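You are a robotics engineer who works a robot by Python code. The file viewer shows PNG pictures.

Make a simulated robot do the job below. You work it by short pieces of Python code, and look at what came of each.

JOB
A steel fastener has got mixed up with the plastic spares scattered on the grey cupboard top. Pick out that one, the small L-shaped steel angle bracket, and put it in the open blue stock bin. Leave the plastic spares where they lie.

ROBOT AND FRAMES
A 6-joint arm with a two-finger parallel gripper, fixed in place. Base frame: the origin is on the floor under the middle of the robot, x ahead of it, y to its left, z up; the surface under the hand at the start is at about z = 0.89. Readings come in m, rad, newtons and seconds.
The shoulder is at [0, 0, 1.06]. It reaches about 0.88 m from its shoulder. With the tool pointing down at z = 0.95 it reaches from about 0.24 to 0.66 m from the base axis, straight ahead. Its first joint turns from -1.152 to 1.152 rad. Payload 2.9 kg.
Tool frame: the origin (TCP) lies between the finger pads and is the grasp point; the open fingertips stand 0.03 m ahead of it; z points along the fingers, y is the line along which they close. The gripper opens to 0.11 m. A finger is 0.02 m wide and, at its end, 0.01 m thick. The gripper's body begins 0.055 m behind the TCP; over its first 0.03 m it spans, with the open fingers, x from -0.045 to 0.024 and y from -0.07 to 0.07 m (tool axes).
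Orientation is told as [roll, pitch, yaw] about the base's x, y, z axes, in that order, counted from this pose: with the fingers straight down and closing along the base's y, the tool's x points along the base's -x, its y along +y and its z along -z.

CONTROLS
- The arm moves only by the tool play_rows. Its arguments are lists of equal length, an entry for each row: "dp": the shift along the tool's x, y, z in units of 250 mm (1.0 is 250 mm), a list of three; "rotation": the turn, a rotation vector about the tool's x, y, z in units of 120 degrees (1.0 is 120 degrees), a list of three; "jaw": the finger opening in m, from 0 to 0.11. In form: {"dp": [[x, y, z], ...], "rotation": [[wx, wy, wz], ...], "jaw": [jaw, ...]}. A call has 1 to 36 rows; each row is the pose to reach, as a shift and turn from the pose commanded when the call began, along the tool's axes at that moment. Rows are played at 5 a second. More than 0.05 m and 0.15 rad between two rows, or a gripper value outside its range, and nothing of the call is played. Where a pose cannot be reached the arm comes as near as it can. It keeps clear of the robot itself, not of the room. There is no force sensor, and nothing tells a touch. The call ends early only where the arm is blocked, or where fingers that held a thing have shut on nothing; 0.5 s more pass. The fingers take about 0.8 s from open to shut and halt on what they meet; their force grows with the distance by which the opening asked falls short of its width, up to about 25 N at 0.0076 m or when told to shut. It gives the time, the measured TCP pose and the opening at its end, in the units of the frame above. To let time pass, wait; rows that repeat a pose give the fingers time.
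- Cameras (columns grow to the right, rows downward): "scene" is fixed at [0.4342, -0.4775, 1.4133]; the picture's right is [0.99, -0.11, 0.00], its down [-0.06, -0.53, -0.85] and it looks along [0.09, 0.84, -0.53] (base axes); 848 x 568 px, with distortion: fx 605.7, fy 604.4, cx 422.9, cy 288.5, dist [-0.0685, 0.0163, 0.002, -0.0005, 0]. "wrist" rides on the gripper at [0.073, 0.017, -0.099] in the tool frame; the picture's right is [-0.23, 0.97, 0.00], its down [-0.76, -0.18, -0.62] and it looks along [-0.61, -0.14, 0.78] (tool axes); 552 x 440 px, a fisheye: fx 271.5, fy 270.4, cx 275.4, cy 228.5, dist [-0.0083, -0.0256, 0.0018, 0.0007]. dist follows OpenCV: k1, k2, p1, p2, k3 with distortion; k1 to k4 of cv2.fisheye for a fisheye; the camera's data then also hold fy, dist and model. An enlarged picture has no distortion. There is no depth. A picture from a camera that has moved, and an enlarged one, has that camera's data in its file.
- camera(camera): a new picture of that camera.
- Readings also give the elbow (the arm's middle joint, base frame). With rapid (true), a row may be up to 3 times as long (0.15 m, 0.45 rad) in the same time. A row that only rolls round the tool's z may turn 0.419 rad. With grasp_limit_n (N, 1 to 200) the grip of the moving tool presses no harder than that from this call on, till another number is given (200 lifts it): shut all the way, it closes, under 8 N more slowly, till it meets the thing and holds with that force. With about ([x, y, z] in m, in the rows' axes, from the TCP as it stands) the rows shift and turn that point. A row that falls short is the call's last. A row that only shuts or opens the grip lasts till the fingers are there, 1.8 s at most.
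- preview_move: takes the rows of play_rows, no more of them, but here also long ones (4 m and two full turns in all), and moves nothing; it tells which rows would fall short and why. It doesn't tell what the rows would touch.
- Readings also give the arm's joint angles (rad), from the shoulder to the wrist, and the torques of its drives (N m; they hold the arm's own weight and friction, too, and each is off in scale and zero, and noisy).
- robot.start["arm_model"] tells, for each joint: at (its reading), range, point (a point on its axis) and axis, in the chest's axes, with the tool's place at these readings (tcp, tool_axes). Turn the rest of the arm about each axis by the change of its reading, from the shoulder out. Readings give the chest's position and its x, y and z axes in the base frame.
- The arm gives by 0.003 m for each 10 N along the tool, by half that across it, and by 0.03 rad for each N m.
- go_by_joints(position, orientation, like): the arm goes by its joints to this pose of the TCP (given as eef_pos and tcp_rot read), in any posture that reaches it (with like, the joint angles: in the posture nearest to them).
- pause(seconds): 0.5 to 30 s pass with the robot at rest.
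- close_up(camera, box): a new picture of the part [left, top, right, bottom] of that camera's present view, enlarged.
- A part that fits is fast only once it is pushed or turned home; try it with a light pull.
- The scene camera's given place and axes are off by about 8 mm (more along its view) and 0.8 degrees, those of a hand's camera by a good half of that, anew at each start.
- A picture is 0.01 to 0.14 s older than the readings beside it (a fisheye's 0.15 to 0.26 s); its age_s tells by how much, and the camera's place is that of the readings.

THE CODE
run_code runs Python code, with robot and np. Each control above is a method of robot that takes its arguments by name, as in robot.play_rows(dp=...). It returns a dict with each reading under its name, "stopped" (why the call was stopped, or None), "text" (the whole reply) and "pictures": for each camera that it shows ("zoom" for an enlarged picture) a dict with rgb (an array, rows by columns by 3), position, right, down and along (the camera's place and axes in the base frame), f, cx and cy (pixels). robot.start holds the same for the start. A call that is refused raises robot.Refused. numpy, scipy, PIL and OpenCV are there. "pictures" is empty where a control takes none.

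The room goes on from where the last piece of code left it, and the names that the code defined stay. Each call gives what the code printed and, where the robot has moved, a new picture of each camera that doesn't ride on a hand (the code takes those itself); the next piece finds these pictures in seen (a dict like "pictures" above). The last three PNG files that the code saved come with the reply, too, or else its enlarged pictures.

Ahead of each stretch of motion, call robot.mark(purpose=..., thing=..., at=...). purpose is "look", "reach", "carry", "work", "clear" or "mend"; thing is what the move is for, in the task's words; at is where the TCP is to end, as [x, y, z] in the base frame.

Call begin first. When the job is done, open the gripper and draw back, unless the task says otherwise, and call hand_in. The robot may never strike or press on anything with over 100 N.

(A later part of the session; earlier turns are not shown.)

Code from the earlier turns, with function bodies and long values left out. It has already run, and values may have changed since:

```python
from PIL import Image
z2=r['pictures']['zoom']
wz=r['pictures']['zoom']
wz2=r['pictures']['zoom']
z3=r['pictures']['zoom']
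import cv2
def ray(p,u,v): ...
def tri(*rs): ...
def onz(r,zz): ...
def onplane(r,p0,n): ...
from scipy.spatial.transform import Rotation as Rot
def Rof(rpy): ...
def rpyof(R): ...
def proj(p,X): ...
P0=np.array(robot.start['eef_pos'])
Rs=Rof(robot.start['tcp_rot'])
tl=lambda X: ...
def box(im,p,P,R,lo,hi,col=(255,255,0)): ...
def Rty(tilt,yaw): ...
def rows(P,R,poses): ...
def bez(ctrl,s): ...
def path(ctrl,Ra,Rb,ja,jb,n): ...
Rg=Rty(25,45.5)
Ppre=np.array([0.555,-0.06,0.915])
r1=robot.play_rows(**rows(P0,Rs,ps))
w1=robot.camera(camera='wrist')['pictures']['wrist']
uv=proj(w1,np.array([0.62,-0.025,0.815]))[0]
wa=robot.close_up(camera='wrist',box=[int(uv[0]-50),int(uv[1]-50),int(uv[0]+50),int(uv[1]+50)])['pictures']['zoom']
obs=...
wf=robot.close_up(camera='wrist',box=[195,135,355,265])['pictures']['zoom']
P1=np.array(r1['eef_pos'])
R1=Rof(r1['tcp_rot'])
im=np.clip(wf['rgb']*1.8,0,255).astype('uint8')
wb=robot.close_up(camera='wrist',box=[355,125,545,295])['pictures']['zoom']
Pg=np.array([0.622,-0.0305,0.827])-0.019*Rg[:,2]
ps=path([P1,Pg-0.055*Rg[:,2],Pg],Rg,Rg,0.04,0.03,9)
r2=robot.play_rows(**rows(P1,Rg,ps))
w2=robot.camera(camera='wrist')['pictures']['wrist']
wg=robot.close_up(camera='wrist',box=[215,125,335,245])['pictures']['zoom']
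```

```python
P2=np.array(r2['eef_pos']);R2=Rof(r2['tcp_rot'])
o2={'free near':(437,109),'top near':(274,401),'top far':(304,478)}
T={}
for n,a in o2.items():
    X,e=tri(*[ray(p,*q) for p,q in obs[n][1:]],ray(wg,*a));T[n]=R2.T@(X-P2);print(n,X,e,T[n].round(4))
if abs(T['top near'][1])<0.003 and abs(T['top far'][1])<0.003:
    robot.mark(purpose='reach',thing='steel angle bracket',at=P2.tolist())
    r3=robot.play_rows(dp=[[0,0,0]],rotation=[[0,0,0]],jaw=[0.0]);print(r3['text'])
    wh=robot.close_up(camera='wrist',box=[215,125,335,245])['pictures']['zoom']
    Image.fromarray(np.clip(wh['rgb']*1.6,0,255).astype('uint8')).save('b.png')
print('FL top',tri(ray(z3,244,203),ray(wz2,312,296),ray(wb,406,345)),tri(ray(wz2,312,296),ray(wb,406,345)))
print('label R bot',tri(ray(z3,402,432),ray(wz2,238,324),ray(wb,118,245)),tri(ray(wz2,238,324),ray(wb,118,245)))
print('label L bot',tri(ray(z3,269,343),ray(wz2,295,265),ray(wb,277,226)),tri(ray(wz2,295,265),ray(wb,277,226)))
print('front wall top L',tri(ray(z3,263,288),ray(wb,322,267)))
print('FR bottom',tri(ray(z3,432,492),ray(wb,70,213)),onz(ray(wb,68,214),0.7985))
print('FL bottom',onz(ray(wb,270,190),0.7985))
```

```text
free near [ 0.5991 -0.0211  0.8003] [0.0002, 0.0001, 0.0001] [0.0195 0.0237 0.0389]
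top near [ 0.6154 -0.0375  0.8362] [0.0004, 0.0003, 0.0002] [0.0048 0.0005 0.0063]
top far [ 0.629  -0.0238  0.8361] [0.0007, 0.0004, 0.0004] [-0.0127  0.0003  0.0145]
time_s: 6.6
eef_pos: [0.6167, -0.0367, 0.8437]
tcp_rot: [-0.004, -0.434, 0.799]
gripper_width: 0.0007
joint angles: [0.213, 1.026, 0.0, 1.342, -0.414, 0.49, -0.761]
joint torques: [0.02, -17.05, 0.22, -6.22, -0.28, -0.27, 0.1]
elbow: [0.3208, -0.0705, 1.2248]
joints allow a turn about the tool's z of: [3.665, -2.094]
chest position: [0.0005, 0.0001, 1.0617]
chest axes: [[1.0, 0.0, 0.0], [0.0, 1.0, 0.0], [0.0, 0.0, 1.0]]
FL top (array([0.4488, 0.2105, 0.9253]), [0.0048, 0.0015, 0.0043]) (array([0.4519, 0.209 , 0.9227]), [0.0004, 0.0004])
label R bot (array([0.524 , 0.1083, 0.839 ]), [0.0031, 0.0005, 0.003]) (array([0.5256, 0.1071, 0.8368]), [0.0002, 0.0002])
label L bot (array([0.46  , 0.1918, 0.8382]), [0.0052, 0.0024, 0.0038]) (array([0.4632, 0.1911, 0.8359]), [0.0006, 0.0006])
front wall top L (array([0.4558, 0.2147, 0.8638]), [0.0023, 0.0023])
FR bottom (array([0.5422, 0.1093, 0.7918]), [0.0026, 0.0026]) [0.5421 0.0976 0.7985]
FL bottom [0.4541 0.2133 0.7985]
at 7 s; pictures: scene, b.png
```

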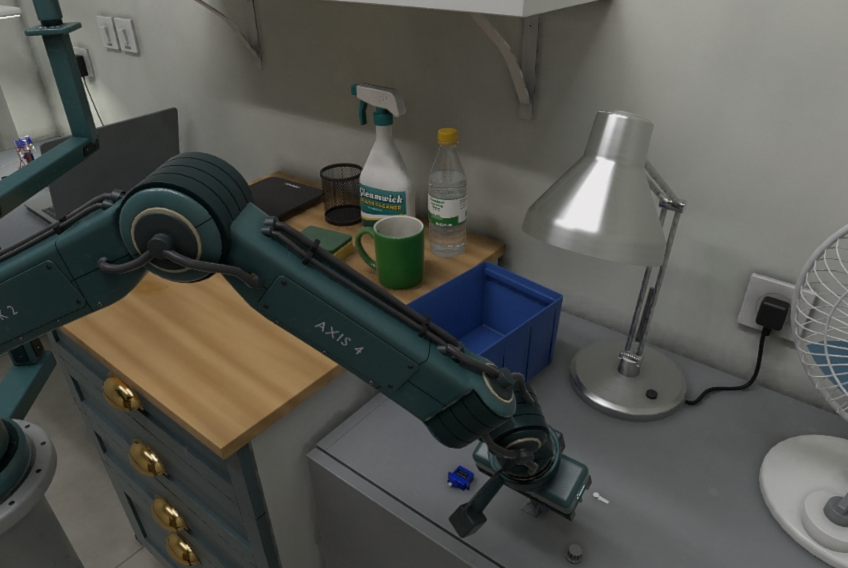

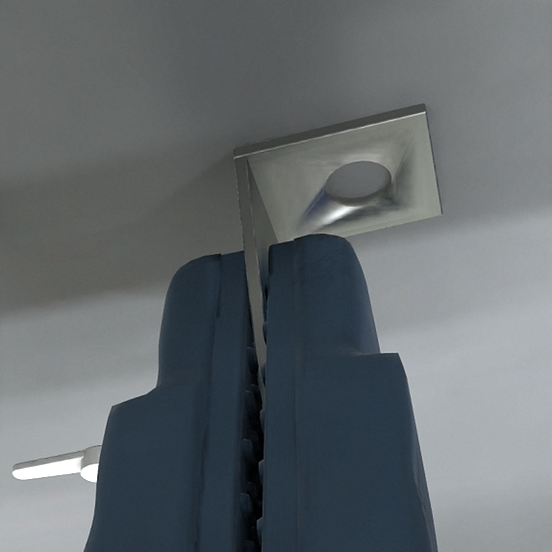

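```python
import itertools
def grid(lo,hi,n=5): return np.array(list(itertools.product(*[np.linspace(a,b,n) for a,b in zip(lo,hi)])))
brk=(Rg.T@(np.array([[0.599,-0.021,0.7985],[0.613,-0.0075,0.7985],[0.616,-0.038,0.7985],[0.63,-0.0245,0.7985]])-P2).T).T
hand=np.vstack([grid((-.01,-.02,-.055),(.01,.02,.03)),grid((-.045,-.055,-.11),(.024,.055,-.055),9),grid((-.04,-.04,-.24),(.04,.04,-.11)),grid((.065,0,-.13),(.102,.04,-.092))])
bo=np.array([0.497,0.154,0.7985]);Rb=Rot.from_euler('z',39,degrees=True).as_matrix()
def dbox(p,lo,hi): return np.linalg.norm(np.maximum(0,np.maximum(np.array(lo)-p,p-np.array(hi))),axis=1).min()
def clear(P,R):
    H=P+np.vstack([hand,brk])@R.T;q=(H-bo)@Rb
    db=min(dbox(q,(0,-.074,0),(.237,-.069,.127)),dbox(q,(0,.069,0),(.237,.074,.127)),dbox(q,(-.003,-.074,0),(.004,.074,.066)),dbox(q,(.222,-.074,0),(.237,.074,.127)),dbox(q,(0,-.074,0),(.004,-.06,.127)),dbox(q,(0,.06,0),(.004,.074,.127)))
    dl=np.linalg.norm(H-np.array([0.648,0,1.155]),axis=1).min()-0.075
    return round(db,3),round(dl,3)
Rp=Rty(25,39)
Pabove=bo+Rb@np.array([0.075,0,0]);Pabove[2]=0.955
ps=path([P2,P2+[-0.015,-0.01,0.09],[0.46,-0.06,0.99],[0.47,0.13,1.09],Pabove],Rg,Rp,0,0,20)
for p,R,_ in ps: print(p.round(3),clear(p,R))
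Pp=bo+Rb@np.array([0.11,0,0]);Pp[2]=0.849;print(Pp,clear(Pp,Rp))
print(robot.preview_move(**rows(P2,Rg,ps))['text'])
```

```text
[ 0.616 -0.037  0.846] (np.float64(0.094), np.float64(0.061))
[ 0.615 -0.038  0.854] (np.float64(0.094), np.float64(0.058))
[ 0.61  -0.039  0.866] (np.float64(0.094), np.float64(0.056))
[ 0.602 -0.04   0.882] (np.float64(0.095), np.float64(0.056))
[ 0.59 -0.04  0.9 ] (np.float64(0.098), np.float64(0.056))
[ 0.574 -0.038  0.92 ] (np.float64(0.105), np.float64(0.056))
[ 0.556 -0.031  0.941] (np.float64(0.099), np.float64(0.056))
[ 0.536 -0.019  0.963] (np.float64(0.087), np.float64(0.049))
[ 0.519 -0.     0.983] (np.float64(0.073), np.float64(0.043))
[0.506 0.026 1.   ] (np.float64(0.064), np.float64(0.041))
[0.499 0.056 1.012] (np.float64(0.059), np.float64(0.044))
[0.5   0.089 1.018] (np.float64(0.052), np.float64(0.05))
[0.505 0.119 1.016] (np.float64(0.053), np.float64(0.06))
[0.515 0.145 1.008] (np.float64(0.056), np.float64(0.07))
[0.525 0.166 0.997] (np.float64(0.057), np.float64(0.081))
[0.535 0.18  0.984] (np.float64(0.051), np.float64(0.091))
[0.544 0.19  0.972] (np.float64(0.047), np.float64(0.098))
[0.55  0.197 0.963] (np.float64(0.046), np.float64(0.1))
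[0.554 0.2   0.957] (np.float64(0.045), np.float64(0.1))
[0.555 0.201 0.955] (np.float64(0.045), np.float64(0.1))
[0.58248606 0.22322524 0.849     ] (np.float64(0.014), np.float64(0.115))
every row is in reach
at 7 s; pictures: scene
```

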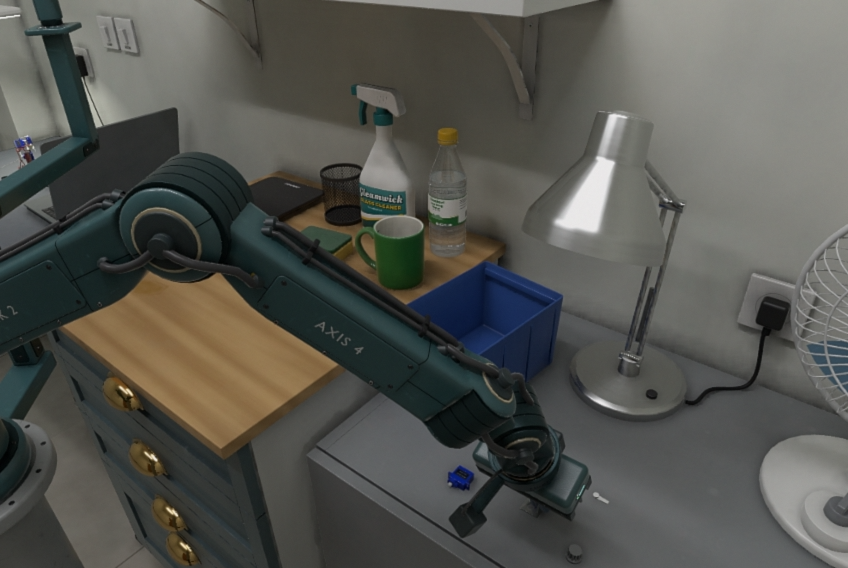

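```python
ps=path([P2,P2+[-0.025,-0.012,0.07],[0.43,-0.06,0.97],[0.45,0.125,1.08],Pabove],Rg,Rp,0,0,20)
cl=np.array([clear(p,R) for p,R,_ in ps]);print(cl.min(0))
assert cl.min()>0.035
robot.mark(purpose='carry',thing='steel angle bracket',at=Pabove.tolist())
r4=robot.play_rows(**rows(P2,Rg,ps));print(r4['text'])
w4=robot.camera(camera='wrist')['pictures']['wrist']
Image.fromarray(cv2.resize(np.clip(w4['rgb']*1.5,0,255).astype('uint8'),None,fx=2,fy=2,interpolation=cv2.INTER_CUBIC)).save('a.png')
wi=robot.close_up(camera='wrist',box=[130,20,430,300])['pictures']['zoom']
Image.fromarray(cv2.resize(np.clip(wi['rgb']*1.6,0,255).astype('uint8'),None,fx=2,fy=2,interpolation=cv2.INTER_CUBIC)).save('b.png')
```

```text
[0.045 0.06 ]
time_s: 10.9
eef_pos: [0.556, 0.2013, 0.9539]
tcp_rot: [0.0, -0.436, 0.678]
gripper_width: 0.0007
joint angles: [-0.272, 0.702, 0.0, 1.599, -0.183, 0.429, -0.295]
joint torques: [0.53, -15.46, 0.27, -7.3, -0.14, -0.28, 0.09]
elbow: [0.2468, 0.0692, 1.3199]
joints allow a turn about the tool's z of: [3.316, -2.618]
chest position: [0.0005, 0.0001, 1.0617]
chest axes: [[1.0, 0.0, 0.0], [0.0, 1.0, 0.0], [0.0, 0.0, 1.0]]
at 11 s; pictures: scene, a.png, b.png
```

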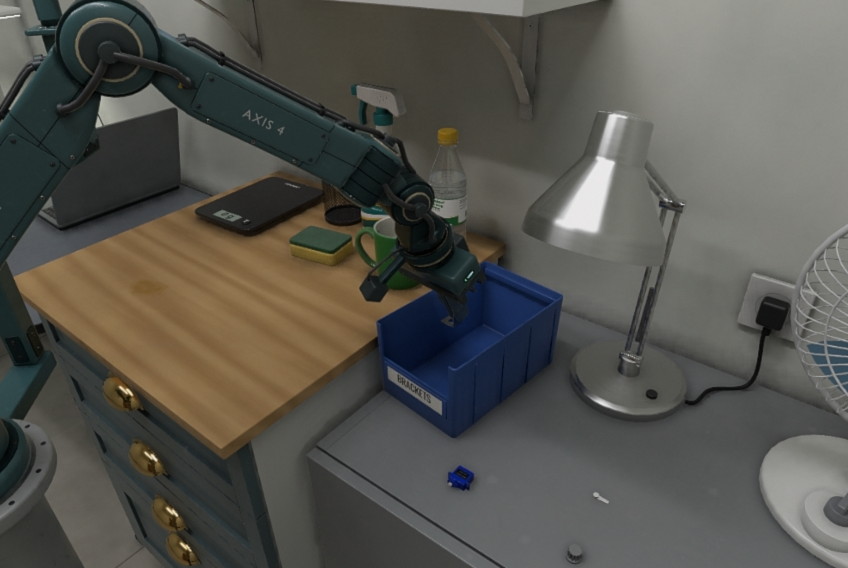

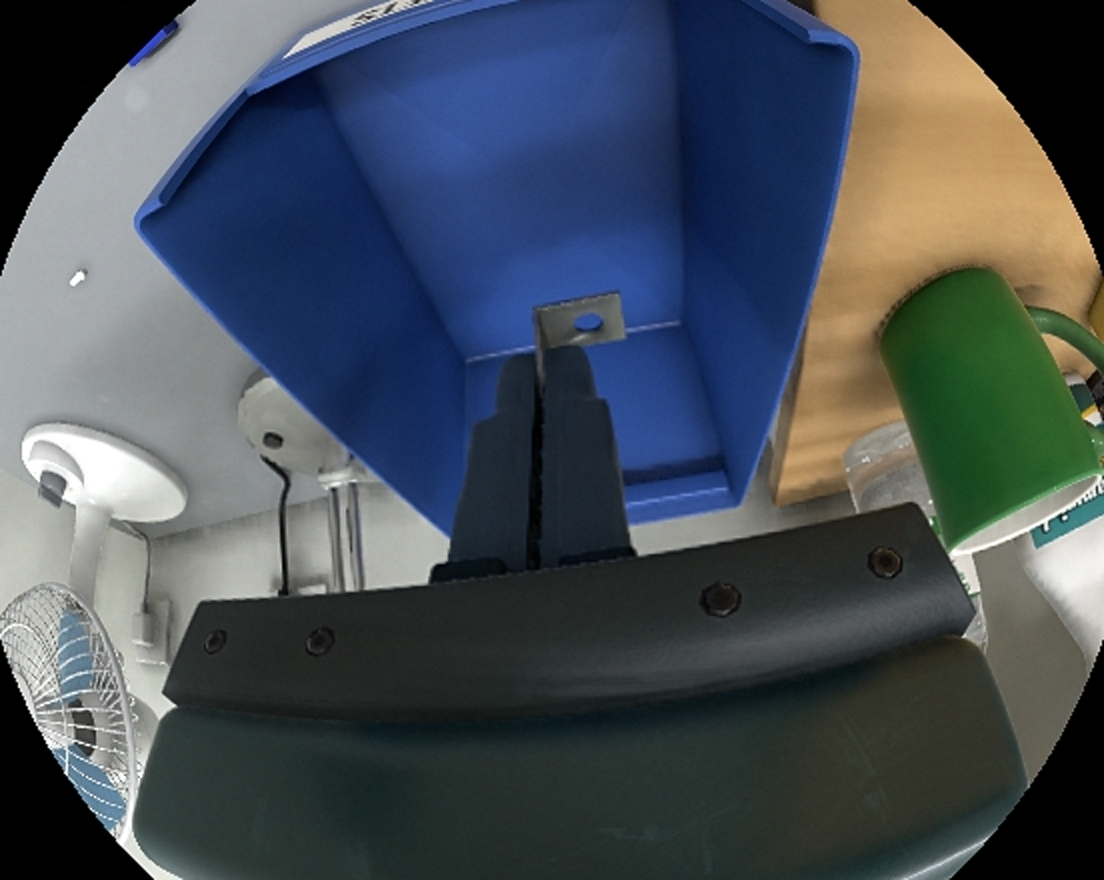

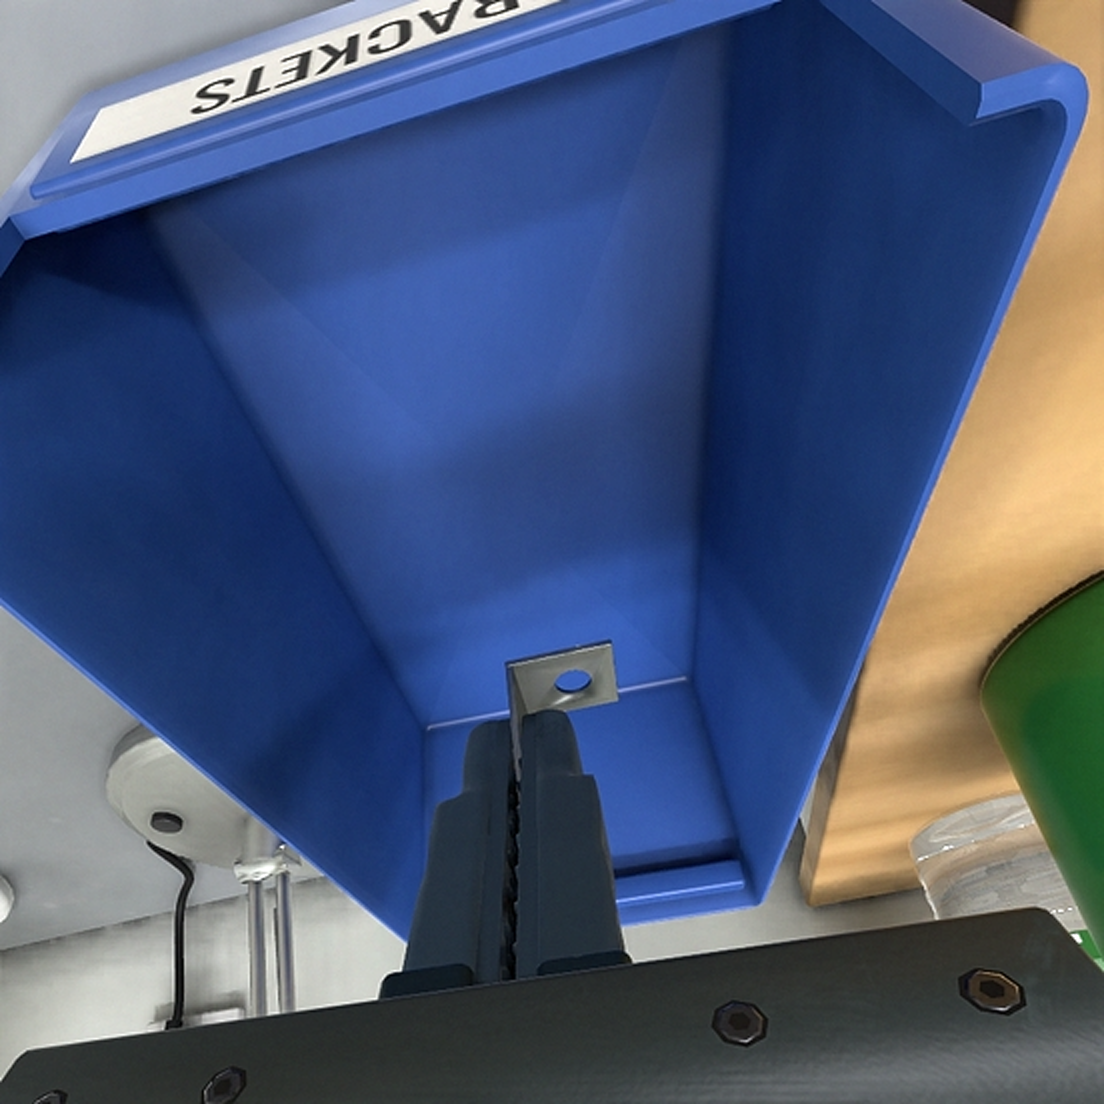

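```python
h=lambda u,v:((u-0.5)/2,(v-0.5)/2)
B=lambda X:((X-bo)@Rb).round(4)
X,e=tri(ray(wi,*h(1082,72)),ray(wz2,312,296),ray(wb,406,345));print('FL top',X,e,B(X))
X,e=tri(ray(w4,*h(136,218)),ray(wz,355,318));print('FR top',X,e,B(X))
for zz in (0.921,0.925):
  print(zz)
  for a in [(1062,140),(950,415),(850,660),(762,885)]: print(' L inner',B(onz(ray(wi,*h(*a)),zz)))
  for a in [(5,598),(200,765),(400,930)]: print(' R inner',B(onz(ray(wi,*h(*a)),zz)))
  print(' R front',B(onz(ray(w4,*h(145,226)),zz)))
  print(' lips',B(onz(ray(w4,*h(163,206)),zz)),B(onz(ray(wi,*h(976,122)),zz)))
X,e=tri(ray(wi,*h(691,678)),ray(z3,505,210));print('floor BL',X,e,B(X))
X,e=tri(ray(wi,*h(425,728)),ray(wz2,361,397));print('floor BR',X,e,B(X))
for zz in (0.80,0.805):
  print([B(onz(ray(wi,*h(*a)),zz)) for a in [(691,678),(425,728),(724,40),(150,210)]])
X,e=tri(ray(wi,*h(12,218)),ray(wb,119,289));print('front wall top',X,e,B(X))
wj=robot.close_up(camera='wrist',box=[215,125,335,245])['pictures']['zoom']
Image.fromarray(np.clip(np.hstack([wh['rgb'],wj['rgb']])*1.6,0,255).astype('uint8')).save('b.png')
```

```text
FL top [0.4514 0.21   0.9234] [0.0014, 0.0011, 0.001] [-0.0002  0.0722  0.1249]
FR top [0.5615 0.0837 0.8984] [0.0007, 0.0007] [ 0.0059 -0.0952  0.0999]
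0.921
 L inner [0.0064 0.0759 0.1225]
 L inner [0.0346 0.0747 0.1225]
 L inner [0.0861 0.0725 0.1225]
 L inner [0.2159 0.0683 0.1225]
 R inner [ 0.024  -0.0738  0.1225]
 R inner [ 0.0747 -0.0754  0.1225]
 R inner [ 0.1995 -0.0766  0.1225]
 R front [ 0.0009 -0.0716  0.1225]
 lips [-0.0008 -0.0637  0.1225] [0.0027 0.066  0.1225]
0.925
 L inner [0.0047 0.0733 0.1265]
 L inner [0.0317 0.0722 0.1265]
 L inner [0.0809 0.07   0.1265]
 L inner [0.205  0.0661 0.1265]
 R inner [ 0.0216 -0.0698  0.1265]
 R inner [ 0.0699 -0.0713  0.1265]
 R inner [ 0.1893 -0.0725  0.1265]
 R front [-0.0006 -0.0677  0.1265]
 lips [-0.0022 -0.0601  0.1265] [0.001  0.0639 0.1265]
floor BL [0.624  0.3375 0.8171] [0.0021, 0.0021] [0.2142 0.0627 0.0186]
floor BR [0.7104 0.2356 0.8101] [0.0021, 0.0021] [ 0.2172 -0.0709  0.0116]
[array([0.2323, 0.0659, 0.0015]), array([ 0.2269, -0.0733,  0.0015]), array([0.0231, 0.0695, 0.0015]), array([ 0.018 , -0.0657,  0.0015])]
[array([0.226 , 0.0648, 0.0065]), array([ 0.2208, -0.0712,  0.0065]), array([0.0218, 0.0683, 0.0065]), array([ 0.0169, -0.0637,  0.0065])]
front wall top [0.5345 0.1046 0.866 ] [0.0004, 0.0004] [-0.0019 -0.062   0.0675]
at 11 s; pictures: b.png
```

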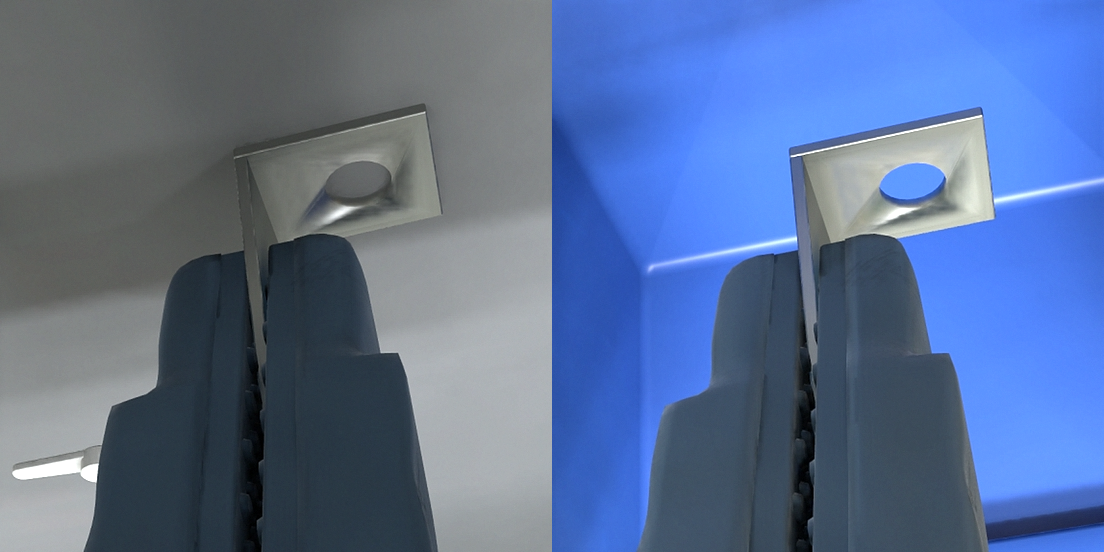

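```python
P4=np.array(r4['eef_pos'])
Rq=Rty(25,38)
Pp=bo+Rb@np.array([0.112,-0.001,0]);Pp[2]=0.8478
ps=path([P4,Pp+[-0.006,-0.005,0.05],Pp],Rp,Rq,0,0,10)
robot.mark(purpose='carry',thing='steel angle bracket',at=Pp.tolist())
r5=robot.play_rows(**rows(P4,Rp,ps));print(Pp,r5['text'])
w5=robot.camera(camera='wrist')['pictures']['wrist']
Image.fromarray(np.clip(w5['rgb']*1.5,0,255).astype('uint8')).save('a.png')
wk=robot.close_up(camera='wrist',box=[215,125,335,245])['pictures']['zoom']
Image.fromarray(np.clip(np.hstack([wj['rgb'],wk['rgb']])*1.6,0,255).astype('uint8')).save('b.png')
Image.fromarray(robot.close_up(camera='scene',box=[290,240,610,470])['pictures']['zoom']['rgb']).save('c.png')
```

```text
[0.58466967 0.22370674 0.8478    ] time_s: 13.2
eef_pos: [0.5836, 0.2251, 0.8485]
tcp_rot: [-0.002, -0.434, 0.662]
gripper_width: 0.0007
joint angles: [-0.305, 0.963, 0.0, 1.464, -0.154, 0.3, -0.279]
joint torques: [0.31, -16.8, 0.23, -6.48, -0.15, -0.29, 0.07]
elbow: [0.3039, 0.0955, 1.2444]
joints allow a turn about the tool's z of: [3.142, -2.618]
chest position: [0.0005, 0.0001, 1.0617]
chest axes: [[1.0, 0.0, 0.0], [0.0, 1.0, 0.0], [0.0, 0.0, 1.0]]
at 13 s; pictures: scene, a.png, b.png, c.png
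```

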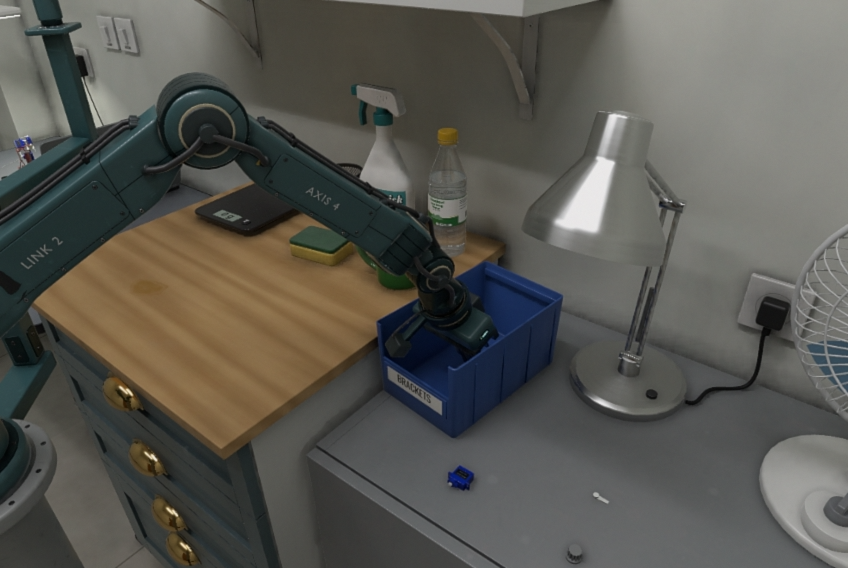

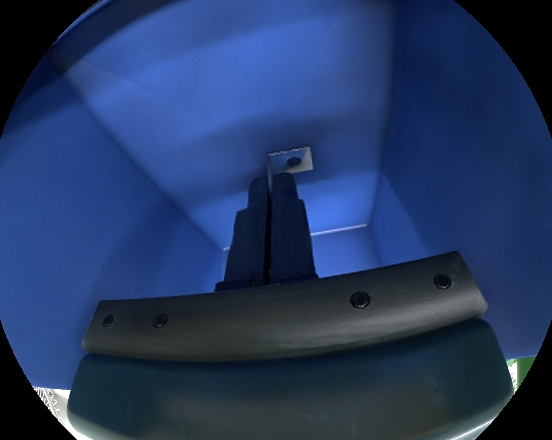

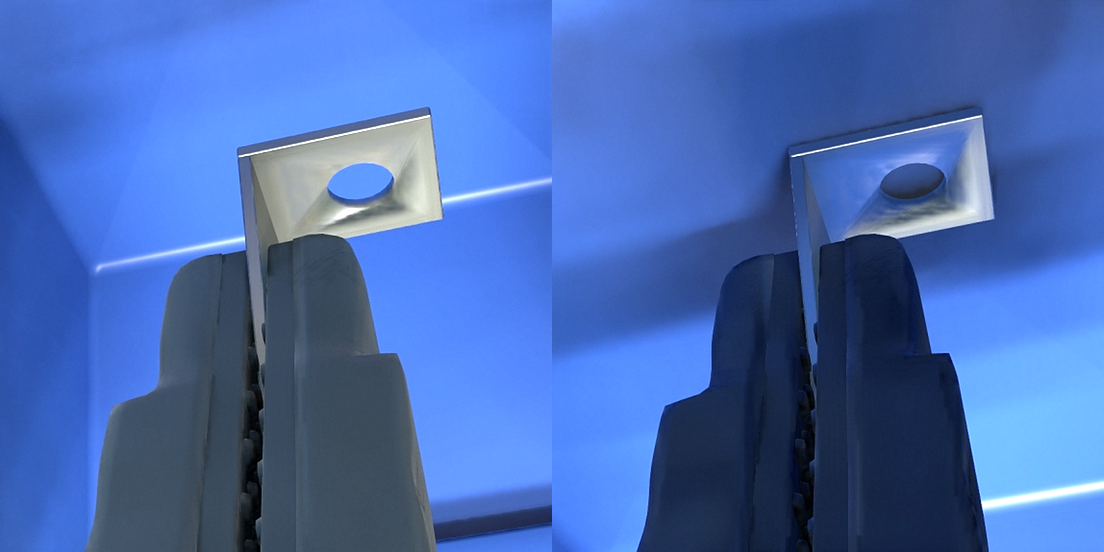

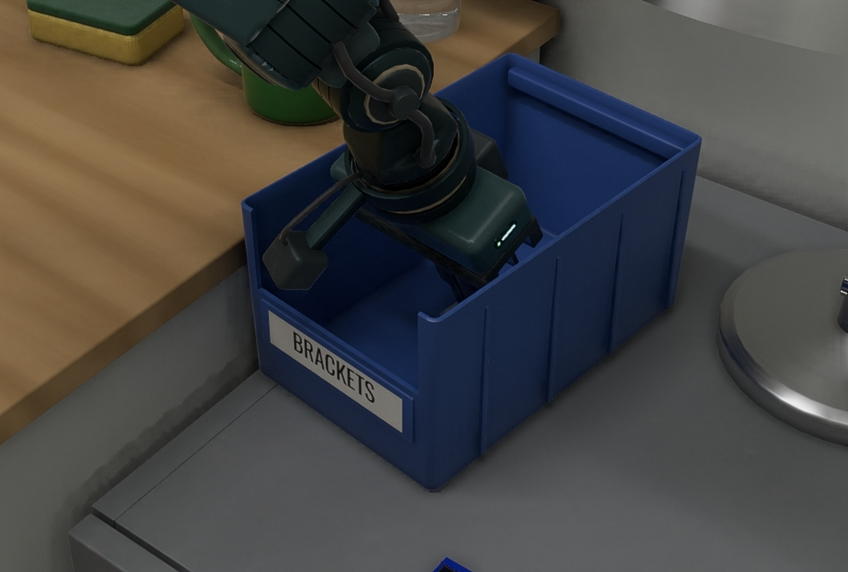

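```python
P5=np.array(r5['eef_pos'])
Pe=np.array([0.47,0.15,1.03])
robot.mark(purpose='clear',thing='steel angle bracket',at=Pe.tolist())
r6=robot.play_rows(dp=[[0,0,0]],rotation=[[0,0,0]],jaw=[0.035]);print(r6['gripper_width'])
assert r6['gripper_width']>0.025
ps=path([P5,P5+[-0.02,-0.016,0.13],Pe],Rq,Rq,0.035,0.035,13)
ps=[(p,R,float(np.interp(p[2],[0.94,1.02],[0.035,0.11]))) for p,R,_ in ps]
print(np.array([clear(p,R) for p,R,_ in ps]).min(0))
r7=robot.play_rows(**rows(P5,Rq,ps));print(r7['text'])
w7=robot.camera(camera='wrist')['pictures']['wrist']
Image.fromarray(np.clip(w7['rgb']*1.4,0,255).astype('uint8')).save('a.png')
uv=proj(w7,np.array([0.585,0.235,0.81]))[0]
wl=robot.close_up(camera='wrist',box=[int(uv[0]-70),int(uv[1]-70),int(uv[0]+70),int(uv[1]+70)])['pictures']['zoom']
Image.fromarray(np.clip(wl['rgb']*1.5,0,255).astype('uint8')).save('b.png')
Image.fromarray(robot.close_up(camera='scene',box=[420,420,640,568])['pictures']['zoom']['rgb']).save('c.png')
```

```text
0.0349
[0.012 0.097]
time_s: 17.2
eef_pos: [0.4695, 0.1492, 1.0292]
tcp_rot: [0.002, -0.438, 0.659]
gripper_width: 0.11
joint angles: [-0.206, 0.365, 0.0, 1.916, -0.211, 0.454, -0.323]
joint torques: [0.34, -11.25, 0.18, -6.48, -0.14, -0.36, 0.06]
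elbow: [0.1554, 0.0308, 1.3957]
joints allow a turn about the tool's z of: [3.316, -2.618]
chest position: [0.0005, 0.0001, 1.0617]
chest axes: [[1.0, 0.0, 0.0], [0.0, 1.0, 0.0], [0.0, 0.0, 1.0]]
at 17 s; pictures: scene, a.png, b.png, c.png
```

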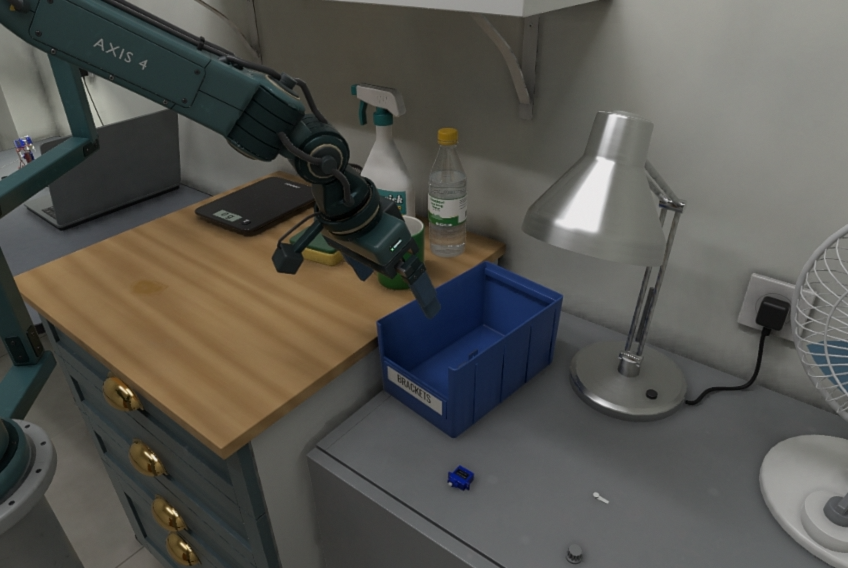

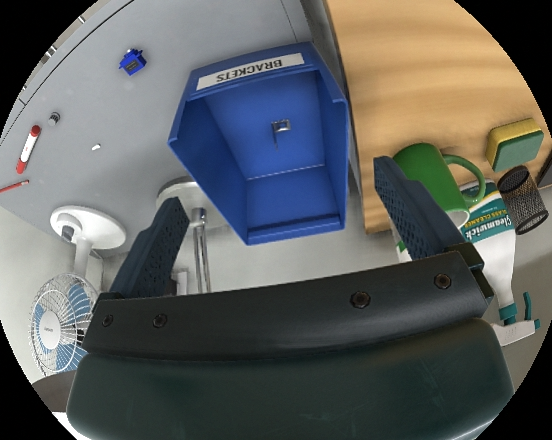

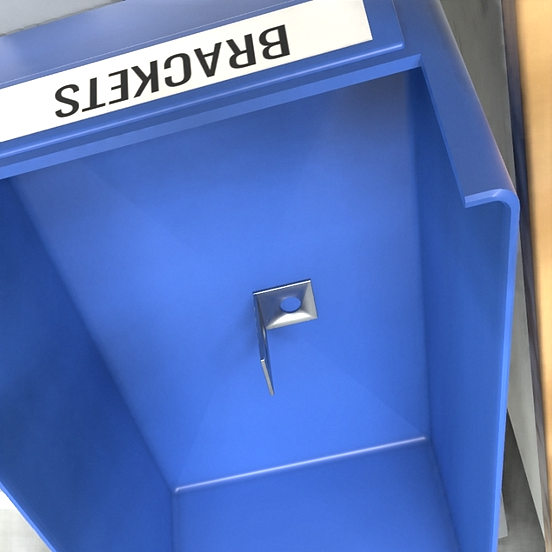

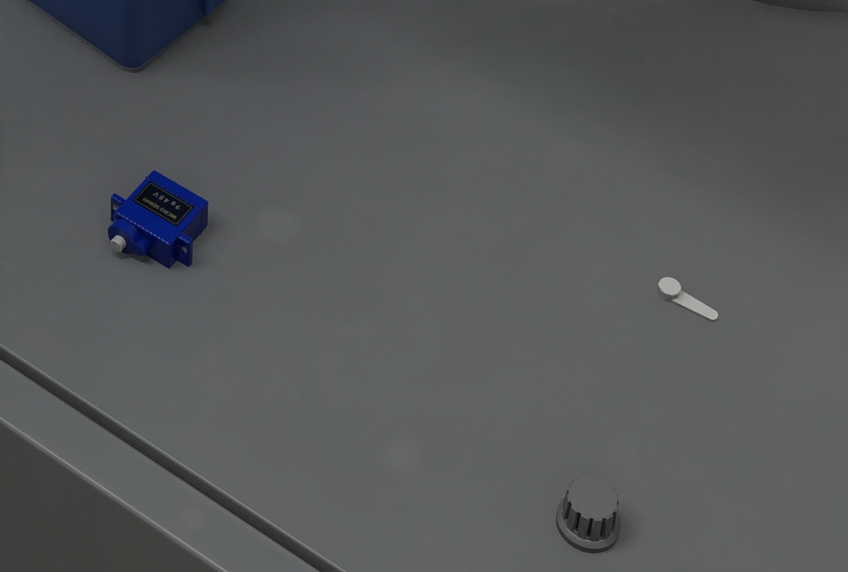

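Request:
hand_in()

```text
Handed in.
```

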